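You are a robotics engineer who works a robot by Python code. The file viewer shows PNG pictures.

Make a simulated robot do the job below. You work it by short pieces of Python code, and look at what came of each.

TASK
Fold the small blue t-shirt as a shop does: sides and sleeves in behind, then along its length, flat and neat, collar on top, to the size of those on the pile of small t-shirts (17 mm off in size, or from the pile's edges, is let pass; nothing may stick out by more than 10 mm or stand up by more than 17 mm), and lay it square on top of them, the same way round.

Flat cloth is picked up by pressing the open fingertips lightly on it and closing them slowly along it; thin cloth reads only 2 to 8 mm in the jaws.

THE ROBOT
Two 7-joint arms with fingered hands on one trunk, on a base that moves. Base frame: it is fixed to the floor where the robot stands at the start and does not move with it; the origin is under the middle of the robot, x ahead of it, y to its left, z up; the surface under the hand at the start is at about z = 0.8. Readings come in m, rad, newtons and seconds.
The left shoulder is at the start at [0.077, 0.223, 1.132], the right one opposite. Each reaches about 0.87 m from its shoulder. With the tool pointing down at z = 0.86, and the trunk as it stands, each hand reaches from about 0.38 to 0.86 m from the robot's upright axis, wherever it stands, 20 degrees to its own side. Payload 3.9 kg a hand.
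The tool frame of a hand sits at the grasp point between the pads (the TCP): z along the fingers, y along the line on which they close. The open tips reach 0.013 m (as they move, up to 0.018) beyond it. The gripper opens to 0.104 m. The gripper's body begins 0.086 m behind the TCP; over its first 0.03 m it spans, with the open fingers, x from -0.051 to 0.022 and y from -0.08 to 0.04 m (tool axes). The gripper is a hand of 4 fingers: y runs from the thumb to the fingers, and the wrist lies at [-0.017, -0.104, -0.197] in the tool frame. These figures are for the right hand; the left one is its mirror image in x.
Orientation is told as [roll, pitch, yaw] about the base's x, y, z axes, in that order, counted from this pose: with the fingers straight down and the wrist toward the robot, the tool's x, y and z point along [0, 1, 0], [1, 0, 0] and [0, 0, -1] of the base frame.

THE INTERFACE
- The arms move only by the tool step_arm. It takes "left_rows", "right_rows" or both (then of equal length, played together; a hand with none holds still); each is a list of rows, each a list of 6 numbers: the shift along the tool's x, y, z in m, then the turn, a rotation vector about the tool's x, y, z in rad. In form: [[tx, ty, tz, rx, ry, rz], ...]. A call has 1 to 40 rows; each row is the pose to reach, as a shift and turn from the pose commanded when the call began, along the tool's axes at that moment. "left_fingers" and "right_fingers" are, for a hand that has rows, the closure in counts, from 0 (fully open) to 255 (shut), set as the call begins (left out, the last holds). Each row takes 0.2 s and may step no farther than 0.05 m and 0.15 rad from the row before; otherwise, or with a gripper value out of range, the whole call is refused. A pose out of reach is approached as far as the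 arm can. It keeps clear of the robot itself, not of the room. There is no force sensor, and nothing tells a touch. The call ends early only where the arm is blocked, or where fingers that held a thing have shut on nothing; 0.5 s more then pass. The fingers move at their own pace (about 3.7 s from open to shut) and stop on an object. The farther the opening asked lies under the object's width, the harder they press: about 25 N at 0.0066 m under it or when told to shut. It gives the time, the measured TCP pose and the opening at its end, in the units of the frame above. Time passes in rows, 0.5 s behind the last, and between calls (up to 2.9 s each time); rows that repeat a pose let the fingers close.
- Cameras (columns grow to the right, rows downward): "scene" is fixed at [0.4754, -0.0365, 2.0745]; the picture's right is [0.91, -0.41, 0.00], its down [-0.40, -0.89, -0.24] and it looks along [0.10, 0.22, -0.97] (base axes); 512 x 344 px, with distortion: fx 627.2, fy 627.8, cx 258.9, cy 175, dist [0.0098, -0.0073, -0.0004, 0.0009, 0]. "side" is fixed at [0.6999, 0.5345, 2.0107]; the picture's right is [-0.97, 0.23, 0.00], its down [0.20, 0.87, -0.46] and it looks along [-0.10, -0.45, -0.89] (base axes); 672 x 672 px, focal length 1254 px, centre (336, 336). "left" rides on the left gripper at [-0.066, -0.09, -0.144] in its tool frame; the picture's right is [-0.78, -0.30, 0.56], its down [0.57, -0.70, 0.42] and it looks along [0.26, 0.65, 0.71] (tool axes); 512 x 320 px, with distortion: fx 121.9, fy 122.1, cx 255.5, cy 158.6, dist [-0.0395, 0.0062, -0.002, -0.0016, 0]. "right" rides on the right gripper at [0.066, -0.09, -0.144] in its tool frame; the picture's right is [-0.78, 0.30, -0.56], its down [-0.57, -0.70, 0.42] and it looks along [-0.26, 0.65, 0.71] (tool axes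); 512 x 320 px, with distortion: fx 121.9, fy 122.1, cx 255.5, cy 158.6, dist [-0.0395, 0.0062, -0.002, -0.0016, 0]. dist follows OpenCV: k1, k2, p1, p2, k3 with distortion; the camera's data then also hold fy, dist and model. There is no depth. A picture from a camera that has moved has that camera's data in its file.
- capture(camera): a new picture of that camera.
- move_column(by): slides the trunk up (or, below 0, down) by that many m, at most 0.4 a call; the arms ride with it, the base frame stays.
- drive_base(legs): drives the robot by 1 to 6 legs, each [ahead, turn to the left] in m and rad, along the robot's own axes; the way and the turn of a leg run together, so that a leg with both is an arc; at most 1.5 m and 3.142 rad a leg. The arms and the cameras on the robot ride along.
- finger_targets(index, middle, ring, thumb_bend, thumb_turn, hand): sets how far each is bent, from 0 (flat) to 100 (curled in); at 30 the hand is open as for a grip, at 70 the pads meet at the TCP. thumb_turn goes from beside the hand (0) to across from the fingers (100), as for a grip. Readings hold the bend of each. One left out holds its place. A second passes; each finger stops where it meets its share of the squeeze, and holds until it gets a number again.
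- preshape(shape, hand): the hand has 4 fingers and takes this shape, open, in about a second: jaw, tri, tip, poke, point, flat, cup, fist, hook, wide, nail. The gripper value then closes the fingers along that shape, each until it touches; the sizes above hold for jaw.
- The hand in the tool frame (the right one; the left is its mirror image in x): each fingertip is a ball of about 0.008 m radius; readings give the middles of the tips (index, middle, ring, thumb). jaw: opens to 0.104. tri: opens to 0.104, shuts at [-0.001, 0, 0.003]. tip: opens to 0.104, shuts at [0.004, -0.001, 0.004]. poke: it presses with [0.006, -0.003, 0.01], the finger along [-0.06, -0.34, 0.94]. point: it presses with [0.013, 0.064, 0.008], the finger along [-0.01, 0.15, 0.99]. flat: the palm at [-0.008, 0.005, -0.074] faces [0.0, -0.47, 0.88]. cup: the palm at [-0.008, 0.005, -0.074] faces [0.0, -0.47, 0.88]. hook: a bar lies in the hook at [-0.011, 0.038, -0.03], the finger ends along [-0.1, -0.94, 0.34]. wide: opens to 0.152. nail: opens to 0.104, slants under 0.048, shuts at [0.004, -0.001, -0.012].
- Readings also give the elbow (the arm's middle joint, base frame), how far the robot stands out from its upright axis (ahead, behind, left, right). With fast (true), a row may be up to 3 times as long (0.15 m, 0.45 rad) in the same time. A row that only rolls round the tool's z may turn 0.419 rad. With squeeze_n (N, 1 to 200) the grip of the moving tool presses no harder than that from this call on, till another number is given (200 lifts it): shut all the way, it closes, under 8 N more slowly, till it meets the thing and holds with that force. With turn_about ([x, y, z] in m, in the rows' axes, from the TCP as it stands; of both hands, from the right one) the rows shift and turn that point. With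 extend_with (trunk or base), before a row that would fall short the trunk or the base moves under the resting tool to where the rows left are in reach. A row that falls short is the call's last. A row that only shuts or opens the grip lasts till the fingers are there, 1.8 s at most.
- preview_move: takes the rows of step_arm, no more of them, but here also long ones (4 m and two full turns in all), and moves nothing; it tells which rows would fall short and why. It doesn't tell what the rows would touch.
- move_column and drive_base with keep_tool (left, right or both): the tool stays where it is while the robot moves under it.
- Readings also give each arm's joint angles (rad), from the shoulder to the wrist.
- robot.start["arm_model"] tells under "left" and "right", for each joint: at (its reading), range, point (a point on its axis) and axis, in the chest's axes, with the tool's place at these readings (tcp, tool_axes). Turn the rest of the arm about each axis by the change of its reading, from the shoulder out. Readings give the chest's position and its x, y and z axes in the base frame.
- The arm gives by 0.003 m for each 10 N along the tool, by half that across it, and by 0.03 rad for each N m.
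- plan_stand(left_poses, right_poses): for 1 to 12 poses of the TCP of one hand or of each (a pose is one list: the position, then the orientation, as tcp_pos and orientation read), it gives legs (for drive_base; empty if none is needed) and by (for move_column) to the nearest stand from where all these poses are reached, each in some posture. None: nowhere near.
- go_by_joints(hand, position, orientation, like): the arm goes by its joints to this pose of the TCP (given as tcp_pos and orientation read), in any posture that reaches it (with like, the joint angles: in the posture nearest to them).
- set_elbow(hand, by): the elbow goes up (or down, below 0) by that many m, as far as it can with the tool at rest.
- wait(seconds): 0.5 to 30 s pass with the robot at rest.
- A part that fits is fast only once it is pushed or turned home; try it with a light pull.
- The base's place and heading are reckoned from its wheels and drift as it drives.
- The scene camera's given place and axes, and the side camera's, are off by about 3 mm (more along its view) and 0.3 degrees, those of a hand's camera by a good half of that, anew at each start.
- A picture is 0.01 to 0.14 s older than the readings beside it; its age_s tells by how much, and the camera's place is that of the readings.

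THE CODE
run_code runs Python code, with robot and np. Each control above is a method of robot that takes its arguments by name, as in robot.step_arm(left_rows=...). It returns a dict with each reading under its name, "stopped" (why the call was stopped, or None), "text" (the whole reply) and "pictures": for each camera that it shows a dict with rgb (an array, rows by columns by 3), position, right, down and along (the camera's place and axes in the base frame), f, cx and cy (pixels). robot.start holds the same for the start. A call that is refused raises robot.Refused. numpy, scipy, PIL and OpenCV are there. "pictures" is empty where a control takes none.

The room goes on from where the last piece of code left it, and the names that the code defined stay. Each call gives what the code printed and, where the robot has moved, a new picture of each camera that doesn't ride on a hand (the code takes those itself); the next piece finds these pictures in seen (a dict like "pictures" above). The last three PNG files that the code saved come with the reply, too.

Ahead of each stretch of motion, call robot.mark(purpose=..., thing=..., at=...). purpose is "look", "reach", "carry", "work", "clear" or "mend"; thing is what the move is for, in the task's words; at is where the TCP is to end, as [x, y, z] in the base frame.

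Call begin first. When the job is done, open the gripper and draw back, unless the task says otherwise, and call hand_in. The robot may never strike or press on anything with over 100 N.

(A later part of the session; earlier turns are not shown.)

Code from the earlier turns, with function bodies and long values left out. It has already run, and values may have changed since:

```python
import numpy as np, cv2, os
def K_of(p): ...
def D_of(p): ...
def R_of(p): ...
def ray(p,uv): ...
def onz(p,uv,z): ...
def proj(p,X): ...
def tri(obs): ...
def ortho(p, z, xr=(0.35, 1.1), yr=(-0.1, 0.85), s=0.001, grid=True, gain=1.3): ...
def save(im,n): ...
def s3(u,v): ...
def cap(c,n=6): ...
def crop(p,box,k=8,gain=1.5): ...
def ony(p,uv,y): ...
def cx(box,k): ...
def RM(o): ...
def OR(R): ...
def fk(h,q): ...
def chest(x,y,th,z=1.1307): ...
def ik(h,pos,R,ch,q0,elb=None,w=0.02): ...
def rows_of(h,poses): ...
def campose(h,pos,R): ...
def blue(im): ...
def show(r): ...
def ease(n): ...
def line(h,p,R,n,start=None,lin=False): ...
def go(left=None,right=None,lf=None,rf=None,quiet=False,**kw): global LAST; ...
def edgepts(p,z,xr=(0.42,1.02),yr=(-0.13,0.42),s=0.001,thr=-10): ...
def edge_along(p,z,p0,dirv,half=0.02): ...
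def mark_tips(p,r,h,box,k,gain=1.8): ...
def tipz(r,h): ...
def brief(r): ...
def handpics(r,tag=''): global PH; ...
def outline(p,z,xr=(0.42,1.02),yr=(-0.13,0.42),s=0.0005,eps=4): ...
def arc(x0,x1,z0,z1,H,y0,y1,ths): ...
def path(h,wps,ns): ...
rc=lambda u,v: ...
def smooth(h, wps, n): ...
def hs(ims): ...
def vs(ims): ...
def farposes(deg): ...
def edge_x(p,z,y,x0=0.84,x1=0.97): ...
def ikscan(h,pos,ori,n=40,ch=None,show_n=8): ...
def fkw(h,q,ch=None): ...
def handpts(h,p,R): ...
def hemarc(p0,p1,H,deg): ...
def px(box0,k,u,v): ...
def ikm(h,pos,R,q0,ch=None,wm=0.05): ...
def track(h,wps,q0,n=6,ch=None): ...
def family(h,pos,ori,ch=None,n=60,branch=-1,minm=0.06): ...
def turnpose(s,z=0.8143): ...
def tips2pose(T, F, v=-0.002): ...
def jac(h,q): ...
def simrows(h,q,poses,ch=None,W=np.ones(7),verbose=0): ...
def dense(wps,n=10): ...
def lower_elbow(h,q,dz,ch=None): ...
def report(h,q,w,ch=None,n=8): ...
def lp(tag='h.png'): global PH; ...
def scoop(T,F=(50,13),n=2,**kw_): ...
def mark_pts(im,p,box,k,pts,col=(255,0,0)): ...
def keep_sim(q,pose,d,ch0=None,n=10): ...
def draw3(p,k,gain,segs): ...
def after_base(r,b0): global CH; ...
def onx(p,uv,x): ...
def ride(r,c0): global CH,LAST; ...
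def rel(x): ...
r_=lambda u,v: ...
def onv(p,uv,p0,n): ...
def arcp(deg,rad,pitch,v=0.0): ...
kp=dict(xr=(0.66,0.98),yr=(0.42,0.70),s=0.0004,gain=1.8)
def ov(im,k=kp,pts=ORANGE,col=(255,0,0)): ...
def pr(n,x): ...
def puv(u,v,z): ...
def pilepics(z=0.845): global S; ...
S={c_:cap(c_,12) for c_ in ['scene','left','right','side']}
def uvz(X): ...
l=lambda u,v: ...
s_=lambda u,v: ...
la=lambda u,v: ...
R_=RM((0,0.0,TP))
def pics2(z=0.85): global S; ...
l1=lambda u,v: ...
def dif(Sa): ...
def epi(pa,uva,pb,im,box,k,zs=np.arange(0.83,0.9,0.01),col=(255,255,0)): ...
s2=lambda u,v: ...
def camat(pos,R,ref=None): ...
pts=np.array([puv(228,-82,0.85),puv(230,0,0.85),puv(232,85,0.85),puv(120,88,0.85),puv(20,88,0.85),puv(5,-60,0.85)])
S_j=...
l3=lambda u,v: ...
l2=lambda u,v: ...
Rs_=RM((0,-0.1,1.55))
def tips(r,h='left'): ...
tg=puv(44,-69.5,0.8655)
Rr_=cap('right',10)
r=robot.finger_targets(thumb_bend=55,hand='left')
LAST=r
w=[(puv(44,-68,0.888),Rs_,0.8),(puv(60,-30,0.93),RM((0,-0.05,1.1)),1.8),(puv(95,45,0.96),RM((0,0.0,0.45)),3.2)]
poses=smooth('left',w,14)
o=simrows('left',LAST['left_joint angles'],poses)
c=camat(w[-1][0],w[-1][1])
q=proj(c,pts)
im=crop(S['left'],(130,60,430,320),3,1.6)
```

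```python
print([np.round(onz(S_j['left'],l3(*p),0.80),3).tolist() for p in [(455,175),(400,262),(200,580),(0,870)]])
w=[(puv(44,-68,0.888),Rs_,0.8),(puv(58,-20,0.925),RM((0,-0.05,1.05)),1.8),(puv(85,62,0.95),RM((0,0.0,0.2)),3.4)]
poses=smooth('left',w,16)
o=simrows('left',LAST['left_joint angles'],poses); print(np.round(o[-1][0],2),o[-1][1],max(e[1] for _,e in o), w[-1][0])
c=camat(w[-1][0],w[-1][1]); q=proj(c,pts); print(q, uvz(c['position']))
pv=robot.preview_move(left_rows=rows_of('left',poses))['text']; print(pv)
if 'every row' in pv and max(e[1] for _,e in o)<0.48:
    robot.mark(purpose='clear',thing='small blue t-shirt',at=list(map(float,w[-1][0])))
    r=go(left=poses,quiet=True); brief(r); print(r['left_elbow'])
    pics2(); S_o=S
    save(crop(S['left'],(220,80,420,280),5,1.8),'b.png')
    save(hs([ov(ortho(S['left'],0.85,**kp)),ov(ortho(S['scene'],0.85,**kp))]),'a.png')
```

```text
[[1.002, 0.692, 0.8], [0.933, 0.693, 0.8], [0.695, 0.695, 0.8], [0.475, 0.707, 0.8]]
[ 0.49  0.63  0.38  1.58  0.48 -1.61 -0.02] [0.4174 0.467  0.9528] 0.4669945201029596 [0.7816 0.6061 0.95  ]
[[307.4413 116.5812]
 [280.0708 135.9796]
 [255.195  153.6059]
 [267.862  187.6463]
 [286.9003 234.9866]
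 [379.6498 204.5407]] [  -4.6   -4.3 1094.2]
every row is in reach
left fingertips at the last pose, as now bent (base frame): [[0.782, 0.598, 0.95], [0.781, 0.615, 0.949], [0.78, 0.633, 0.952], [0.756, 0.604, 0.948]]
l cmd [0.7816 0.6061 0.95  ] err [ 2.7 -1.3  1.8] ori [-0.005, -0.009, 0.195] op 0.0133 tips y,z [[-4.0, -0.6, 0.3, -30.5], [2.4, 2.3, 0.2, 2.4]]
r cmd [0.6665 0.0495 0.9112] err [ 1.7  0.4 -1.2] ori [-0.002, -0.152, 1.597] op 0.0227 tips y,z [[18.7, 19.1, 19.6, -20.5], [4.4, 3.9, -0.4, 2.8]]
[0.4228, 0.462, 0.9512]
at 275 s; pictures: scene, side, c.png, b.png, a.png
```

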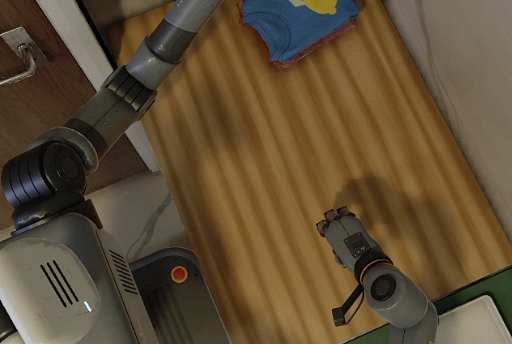

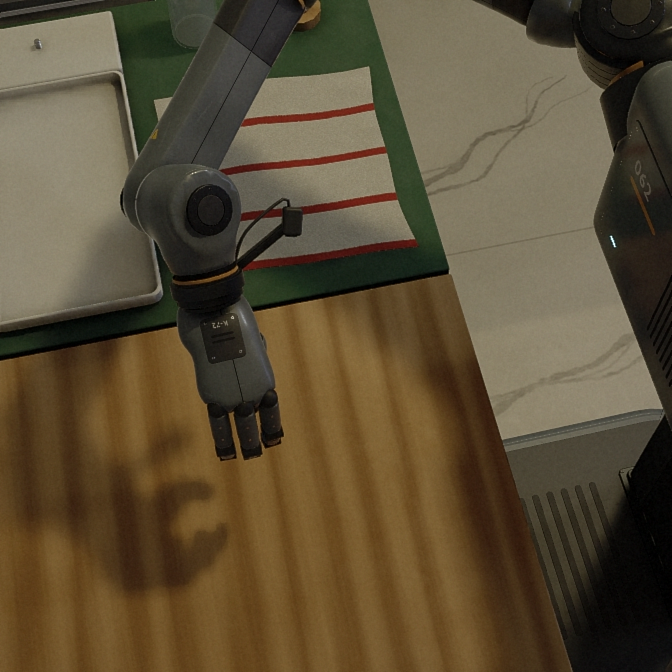

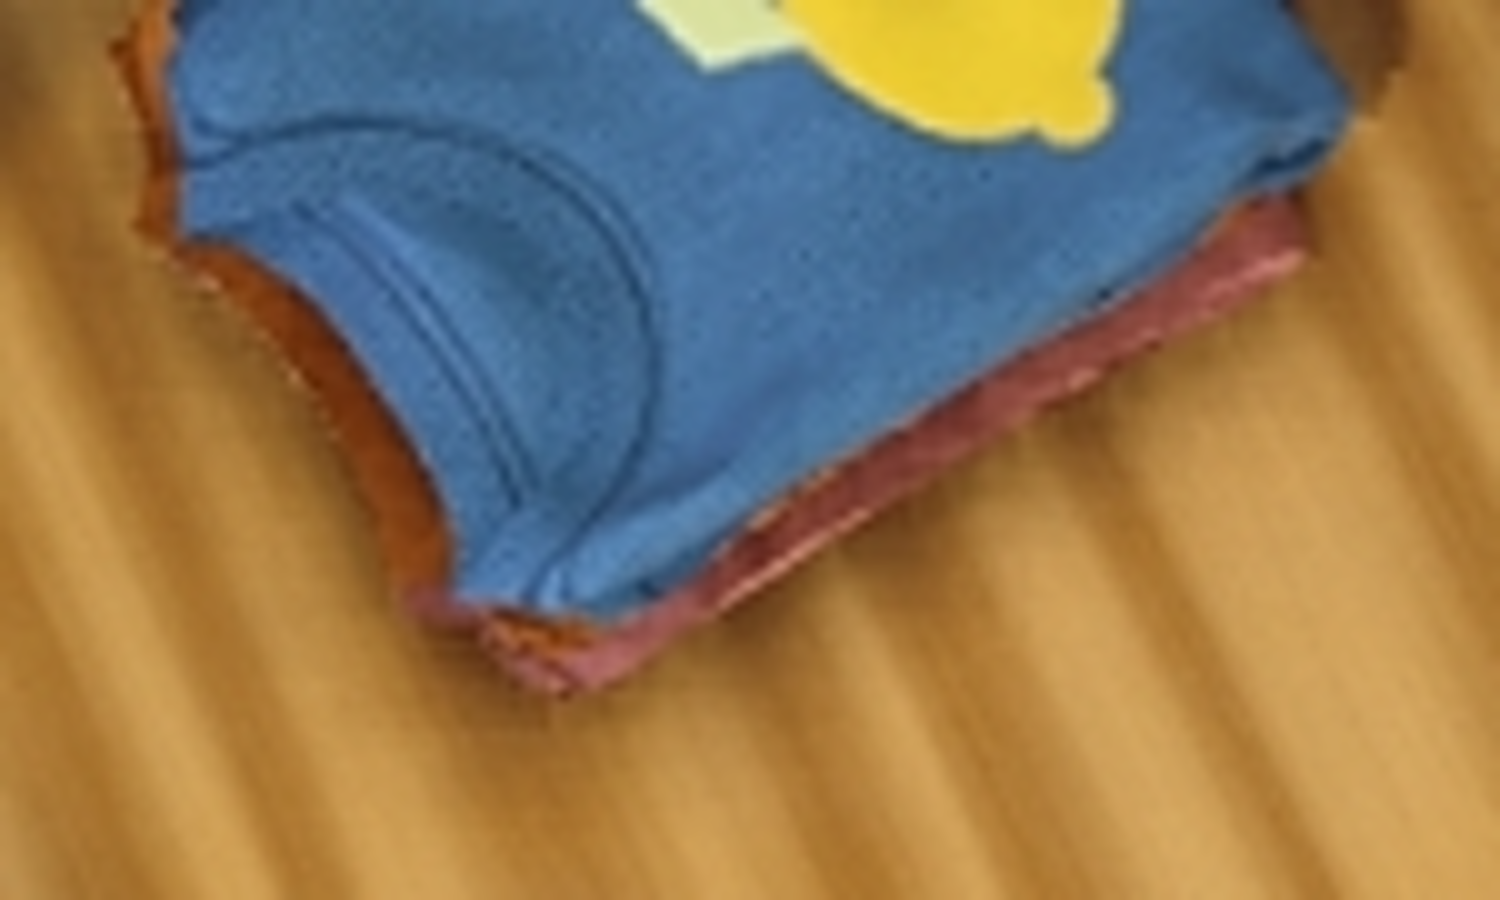

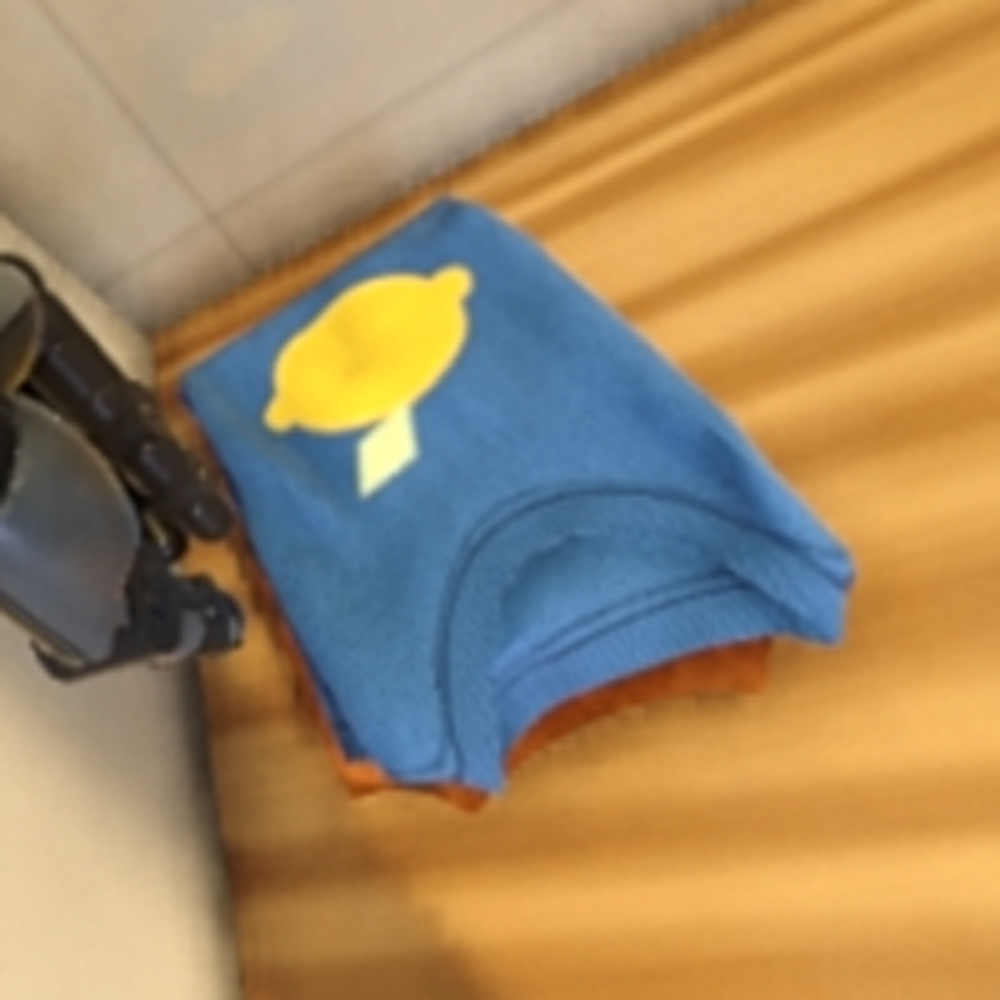

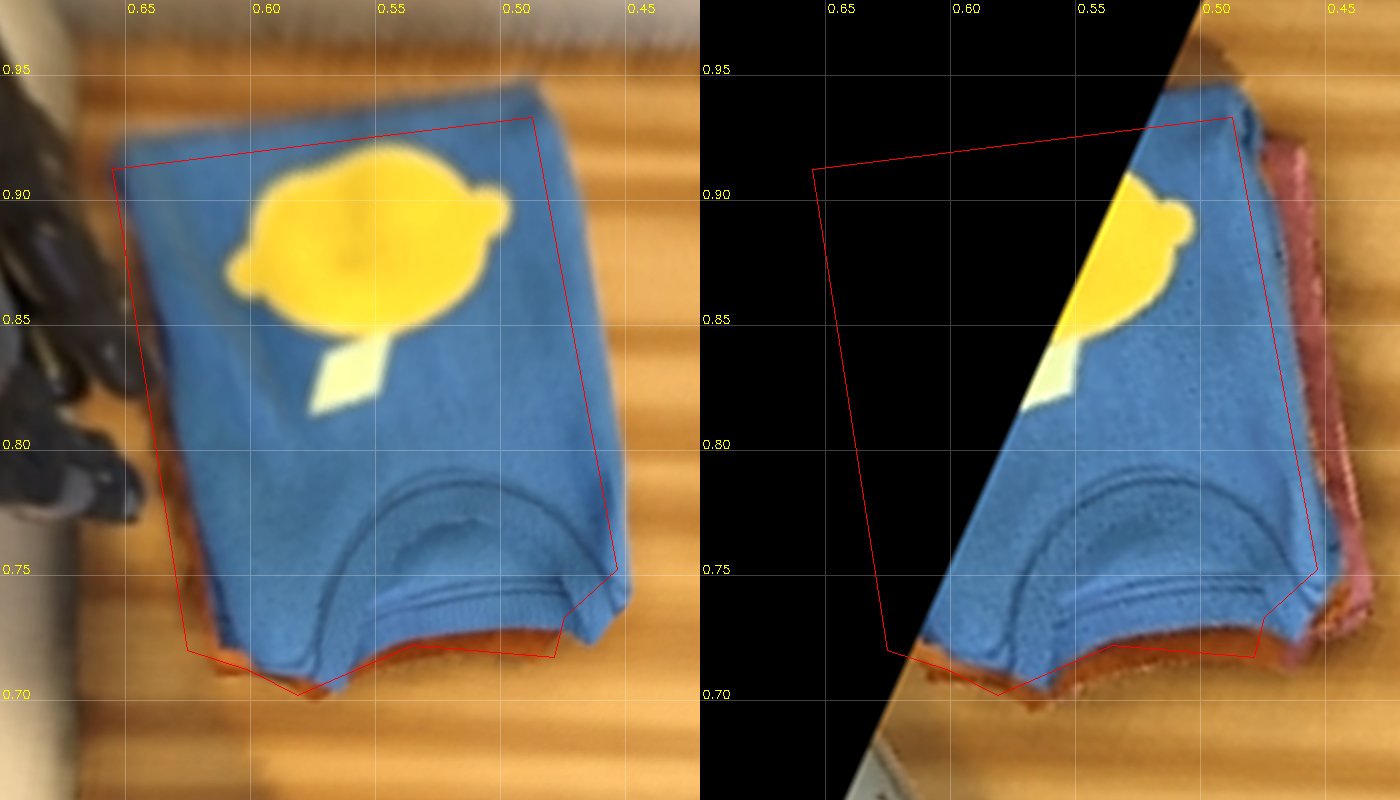

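```python
S['left']=cap('left',25); S['scene']=cap('scene',20)
a=crop(S['left'],(270,200,330,250),15,2.1); b=crop(S['scene'],(228,0,268,33),22,2.0)
save(hs([a,b[:750] if b.shape[0]>=750 else np.pad(b,((0,750-b.shape[0]),(0,0),(0,0)))]),'a.png')
l4=lambda u,v:(S['left'],px((220,80),5,u,v)); s2=lambda u,v:(S['scene'],px((225,0),10,u,v))
F={'fold R':[l4(450,196),s2(1348,105)],'nub R':[l4(453,284),s2(1075,112)],'tip R':[l4(836,643),s2(455,598)],'tip L':[l4(498,792),s2(180,240)],
   'shoulder R':[l4(853,575),s2(558,607)],'or tip R':[l4(762,692),s2(395,582)],'or tip L':[l4(478,810),s2(138,225)],'or shoulder L':[l4(352,795),s2(110,48)],'seam end':[l4(740,585),s2(520,505)],'leaf side':[l4(416,456),s2(708,72)]}
for k_,o in F.items():
    X,res=tri(o); print(k_,uvz(X),res)
Rr_=cap('right',20); save(crop(Rr_,(255,95,335,150),16,2.0),'b.png')
a=crop(S['left'],(345,150,405,215),13,2.0); b=crop(S['scene'],(262,30,322,75),14,1.9)
save(hs([a,np.pad(b,((0,a.shape[0]-b.shape[0]),(0,0),(0,0)))]),'c.png')
```

```text
fold R [222.4 -86.1 852. ] [0.0008, 0.0008]
nub R [170.4 -56.8 860.1] [0.0003, 0.0003]
tip R [  1.  -68.2 847.3] [0.0007, 0.0007]
tip L [  1.7  36.8 840.4] [0.001, 0.001]
shoulder R [ 14.8 -83.4 851.7] [0.0024, 0.0024]
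or tip R [ -1.5 -48.7 823.3] [0.0014, 0.0014]
or tip L [ -1.2  47.7 832.9] [0.0002, 0.0002]
or shoulder L [ 18.5  88.9 828.6] [0.0009, 0.0009]
seam end [ 23.6 -59.6 849.8] [0.0008, 0.0008]
leaf side [114.1  -1.5 852.5] [0.0005, 0.0005]
at 275 s; pictures: a.png, b.png, c.png
```

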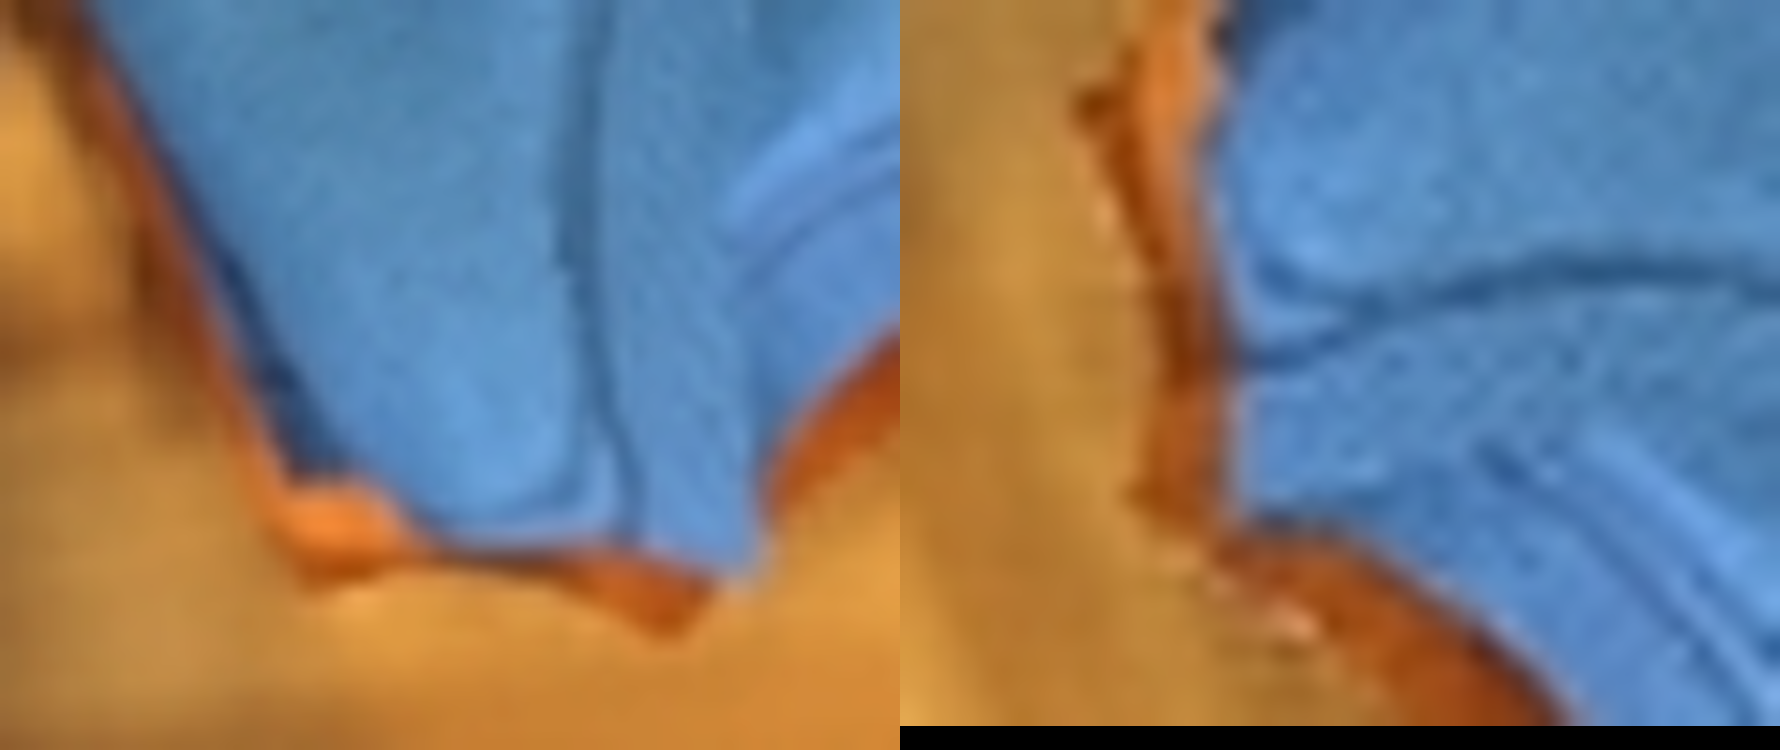

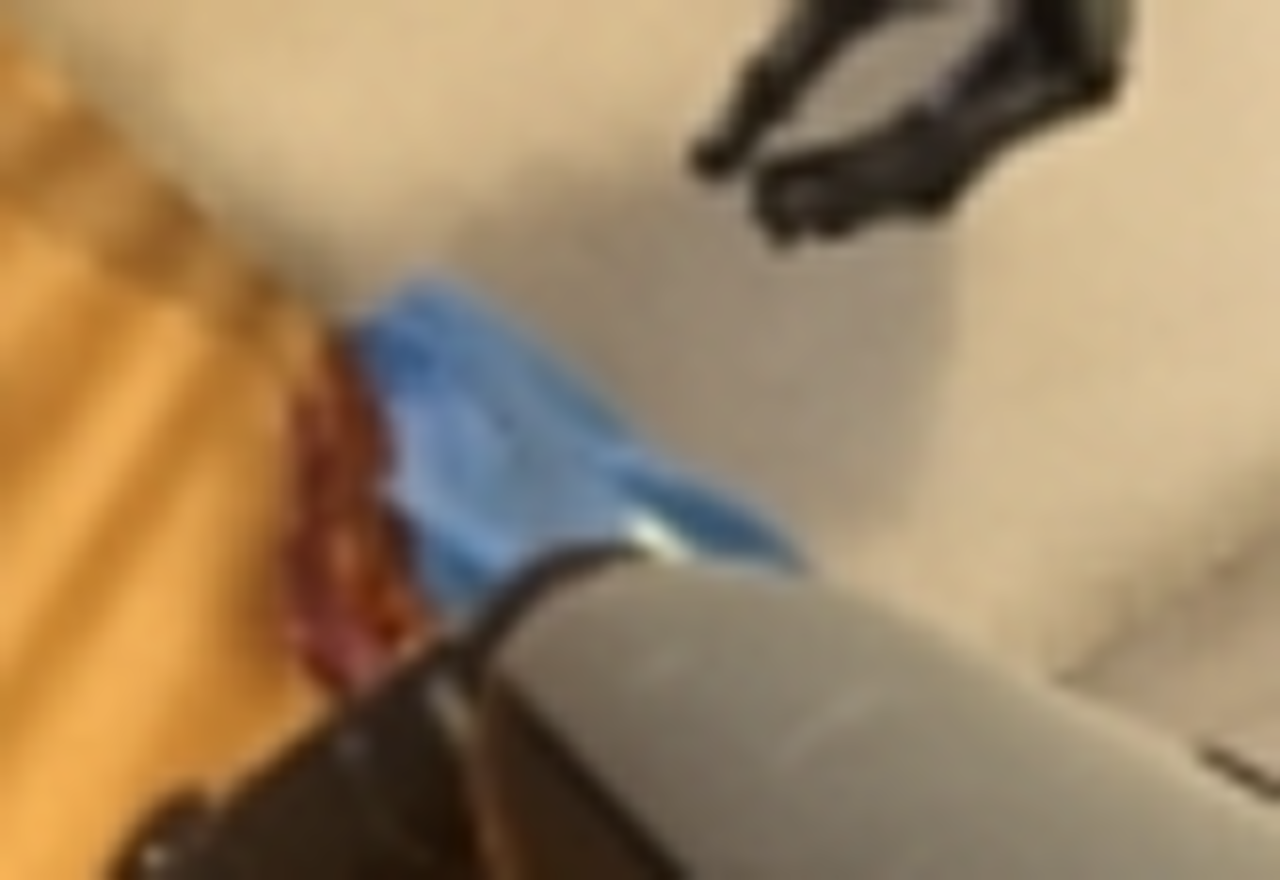

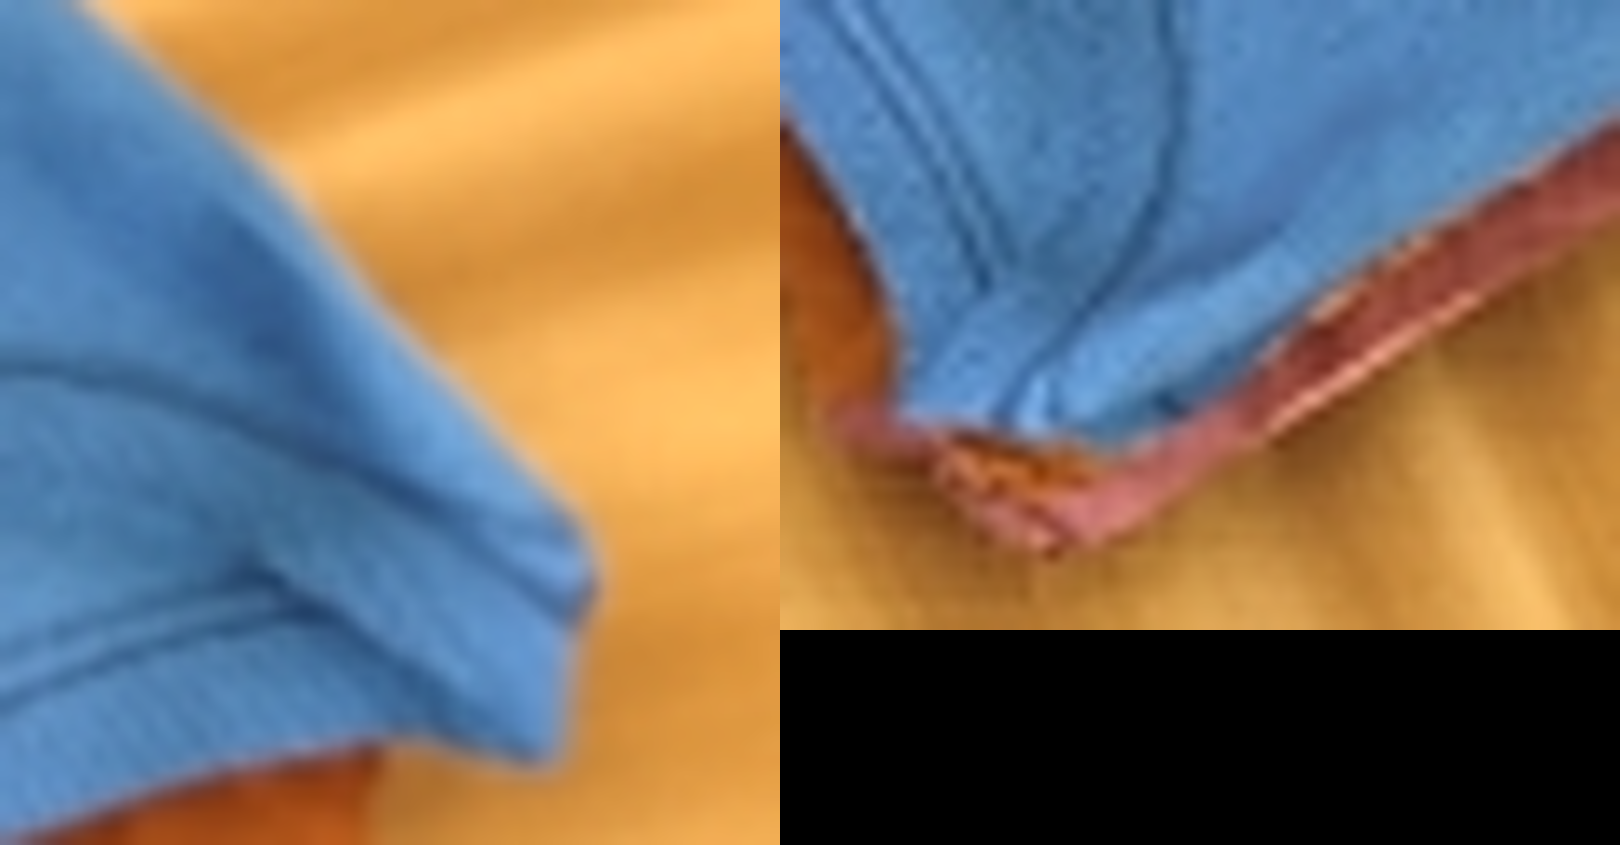

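```python
l5=lambda u,v:px((270,200),15,u,v)
for z in (0.836,0.84):
    print(z,'hem L',[uvz(onz(S['left'],l5(*p),z))[:2].tolist() for p in [(290,478),(255,380),(205,260),(140,130)]])
for z in (0.844,0.848,0.852):
    print(z,'top L',[uvz(onz(S['left'],l5(*p),z))[:2].tolist() for p in [(440,548),(385,490),(340,445),(295,370),(240,260),(150,130),(85,0)]])
print('or L',[uvz(onz(S['left'],l5(*p),0.826))[:2].tolist() for p in [(305,595),(255,500),(180,300),(80,100)]])
l4p=lambda u,v:px((220,80),5,u,v)
for z in (0.848,0.855):
    print(z,'left edge',[uvz(onz(S['left'],l4p(*p),z))[:2].tolist() for p in [(180,380),(205,440),(240,520),(280,600)]])
    print(z,'right edge',[uvz(onz(S['left'],l4p(*p),z))[:2].tolist() for p in [(450,196),(530,240),(620,320),(720,410),(780,480),(850,552)]])
    print(z,'far edge',[uvz(onz(S['left'],l4p(*p),z))[:2].tolist() for p in [(450,196),(370,248),(280,310),(185,372)]])
save(hs([ov(ortho(S['left'],0.853,**kp)),ov(ortho(S_j['left'],0.853,**kp))]),'a.png')
```

```text
0.836 hem L [[28.9, 83.7], [40.7, 82.9], [56.6, 82.8], [76.1, 84.2]]
0.84 hem L [[28.4, 82.3], [40.0, 81.5], [55.7, 81.4], [74.8, 82.8]]
0.844 top L [[14.8, 67.0], [22.5, 70.3], [28.8, 73.2], [38.4, 74.7], [52.8, 75.6], [72.9, 80.1], [93.5, 81.5]]
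0.848 top L [[14.5, 65.8], [22.0, 69.0], [28.3, 71.9], [37.7, 73.4], [51.9, 74.3], [71.7, 78.7], [92.0, 80.1]]
0.852 top L [[14.2, 64.6], [21.6, 67.8], [27.7, 70.6], [37.0, 72.1], [51.0, 72.9], [70.5, 77.3], [90.4, 78.7]]
or L [[17.5, 91.4], [29.5, 92.9], [55.8, 92.1], [87.3, 94.9]]
0.848 left edge [[232.6, 83.5], [186.1, 83.3], [134.6, 82.3], [91.4, 79.3]]
0.848 right edge [[225.1, -87.7], [174.8, -95.9], [118.9, -94.6], [71.0, -93.6], [43.4, -89.7], [18.1, -87.8]]
0.848 far edge [[225.1, -87.7], [228.7, -42.5], [230.8, 13.9], [235.4, 78.8]]
0.855 left edge [[225.9, 81.0], [180.8, 80.8], [130.7, 79.8], [88.7, 76.9]]
0.855 right edge [[218.7, -85.4], [169.8, -93.3], [115.4, -92.1], [68.8, -91.2], [42.0, -87.3], [17.5, -85.5]]
0.855 far edge [[218.7, -85.4], [222.1, -41.5], [224.1, 13.4], [228.6, 76.4]]
at 275 s; pictures: a.png
```

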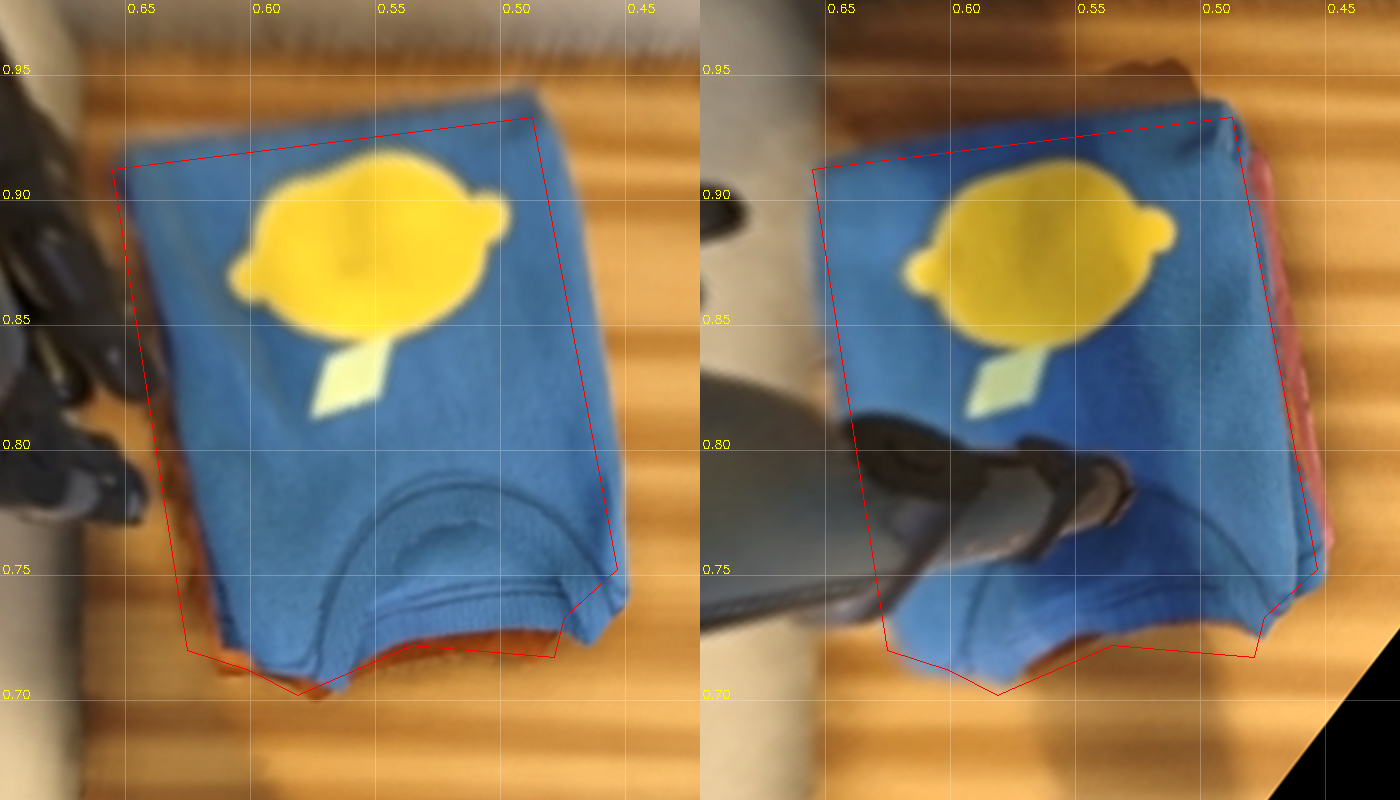

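```python
w=[(puv(30,54,0.925),R_,1.0),(puv(-14,49,0.885),R_,2.0),(puv(-14,49,0.858),R_,3.0)]
poses=smooth('left',w,13)
o=simrows('left',LAST['left_joint angles'],poses); print(np.round(o[-1][0],2),o[-1][1],max(e[1] for _,e in o), w[-1][0])
pv=robot.preview_move(left_rows=rows_of('left',poses))['text']; print(pv)
if 'every row' in pv and max(e[1] for _,e in o)<0.485:
    robot.mark(purpose='reach',thing='small blue t-shirt',at=list(map(float,w[-1][0])))
    r=go(left=poses,lf=15,quiet=True); brief(r); tips(r); print(r['left_elbow'])
    pics2(); S_p=S
    save(crop(S['left'],(190,70,400,240),6,1.8),'b.png')
```

```text
[ 0.12  0.39  0.47  1.95  0.42 -1.56 -0.08] [0.3198 0.4216 0.8772] 0.45958426429754407 [0.6867 0.5751 0.858 ]
every row is in reach
left fingertips at the last pose, as now bent (base frame): [[0.687, 0.567, 0.857], [0.687, 0.585, 0.856], [0.685, 0.603, 0.859], [0.659, 0.574, 0.856]]
l cmd [0.6867 0.5751 0.858 ] err [ 3.1 -1.   2.5] ori [0.0, -0.005, 0.182] op 0.0968 tips y,z [[55.5, 57.4, 56.8, -57.2], [4.1, 4.0, -0.2, 1.8]]
r cmd [0.6665 0.0495 0.9112] err [ 1.5  0.3 -1. ] ori [-0.002, -0.152, 1.597] op 0.0227 tips y,z [[18.7, 19.1, 19.6, -20.5], [4.4, 3.9, -0.4, 2.8]]
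tcp [-11.2  47.5 860.5] tips [[44.3, 35.5, 856.7], [46.3, 58.5, 856.8], [45.7, 83.1, 861.0], [-68.3, 47.6, 858.4]] op 0.0968
[0.3217, 0.4241, 0.8769]
at 278 s; pictures: scene, side, c.png, b.png
```

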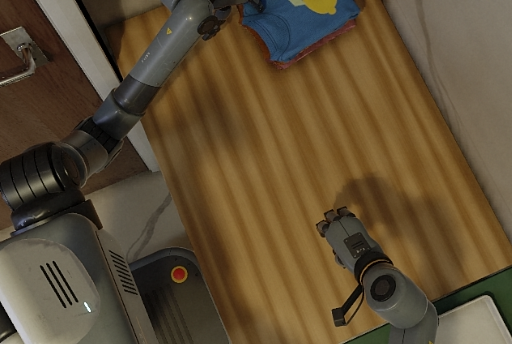

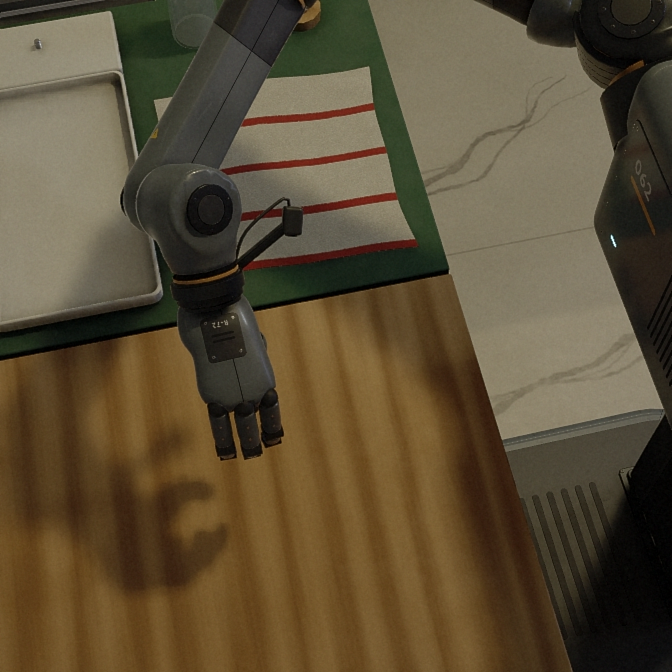

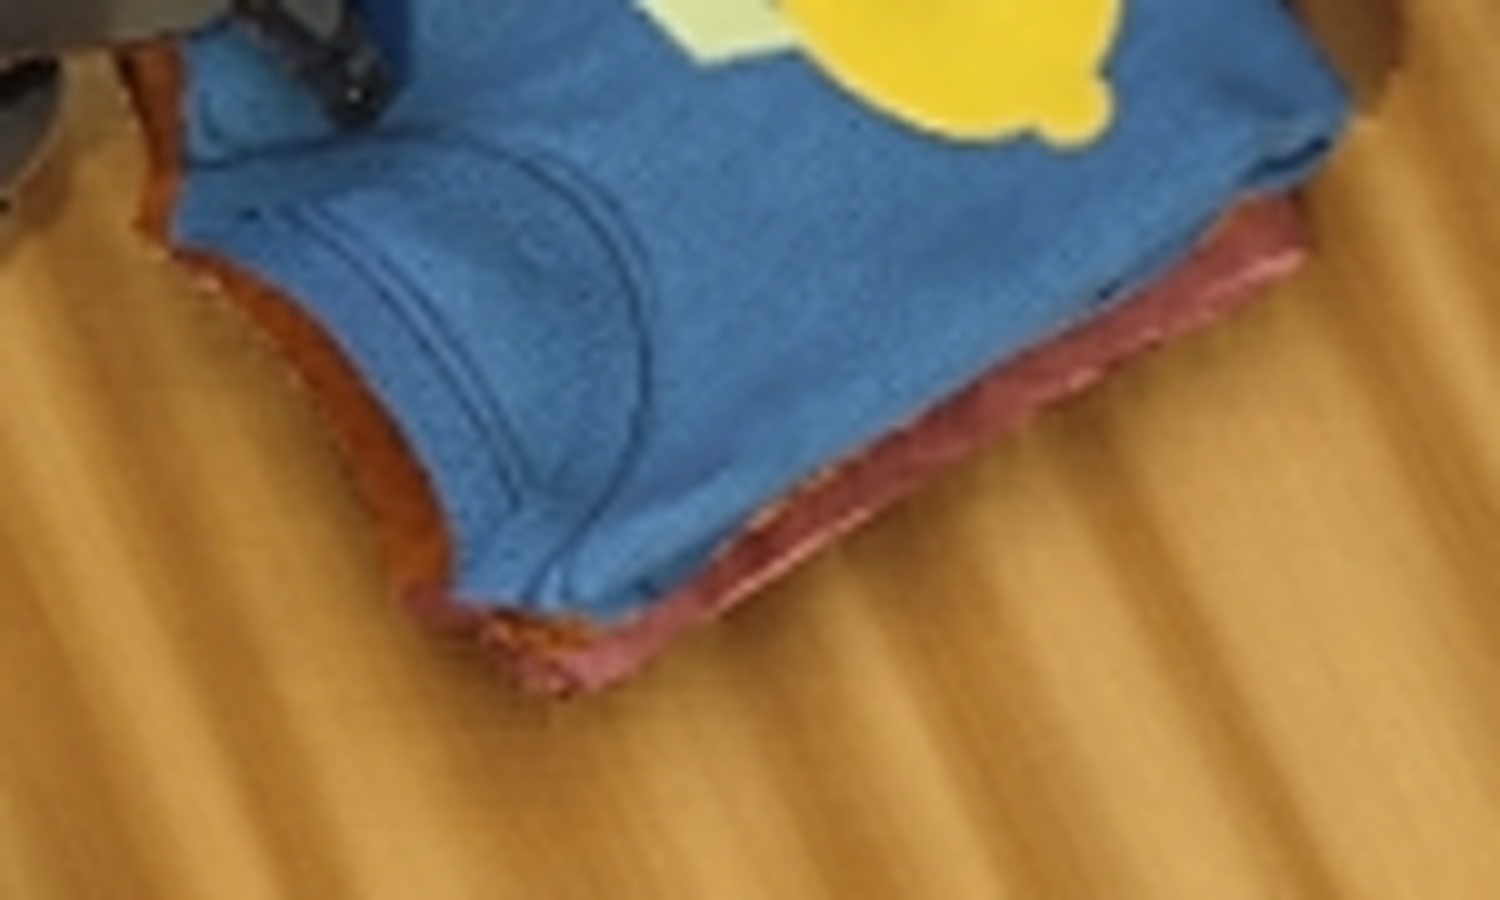

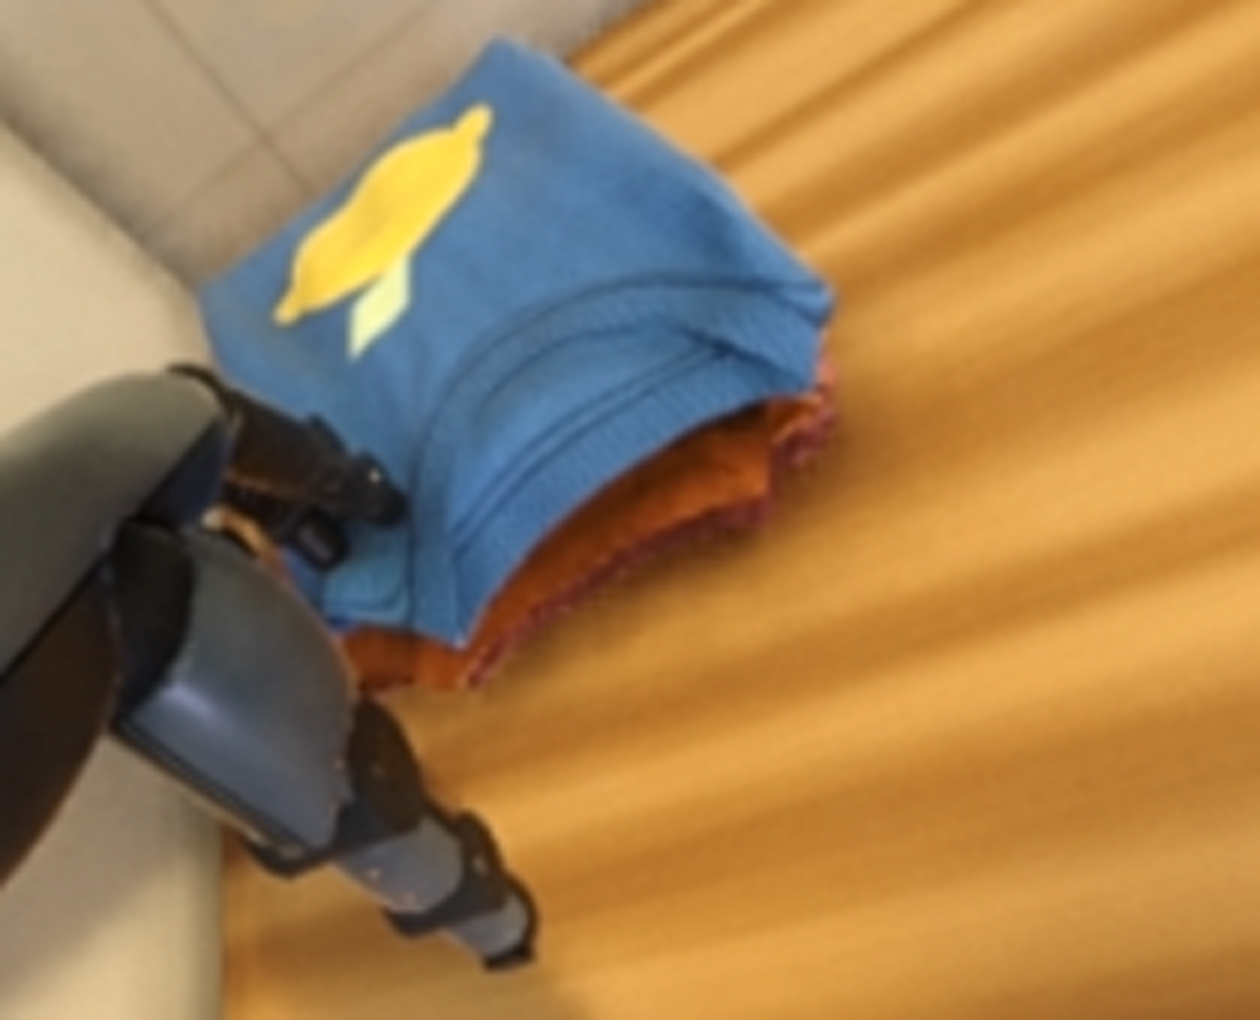

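```python
tg=puv(-15,57,0.8565)
robot.mark(purpose='work',thing='small blue t-shirt',at=list(map(float,tg)))
r=go(left=path('left',[(puv(-14,49.5,0.8565),R_),(tg,R_)],[1,4]),quiet=True); brief(r); tips(r)
pics2(); S_q=S
save(crop(S['left'],(190,70,400,240),6,1.8),'b.png')
def dif2(Sa):
    a=crop(Sa['scene'],(225,0,325,75),9,1.6); b=crop(S['scene'],(225,0,325,75),9,1.6)
    d=np.clip(128+(b.astype(int)-a.astype(int))*2,0,255).astype(np.uint8)
    save(hs([b,d]),'a.png')
dif2(S_p)
```

```text
l cmd [0.6843 0.5828 0.8565] err [ 3.5 -2.1  2.7] ori [0.0, -0.007, 0.178] op 0.0961 tips y,z [[52.0, 57.4, 56.8, -57.2], [3.6, 4.0, -0.2, 1.8]]
r cmd [0.6665 0.0495 0.9112] err [ 1.3 -0.1 -1.2] ori [-0.002, -0.152, 1.597] op 0.0227 tips y,z [[18.7, 19.1, 19.6, -20.5], [4.4, 3.9, -0.4, 2.8]]
tcp [-11.9  54.3 859.2] tips [[40.0, 41.7, 856.0], [45.6, 65.1, 855.6], [45.1, 89.7, 859.8], [-69.1, 54.7, 857.0]] op 0.0961
at 280 s; pictures: scene, side, c.png, b.png, a.png
```

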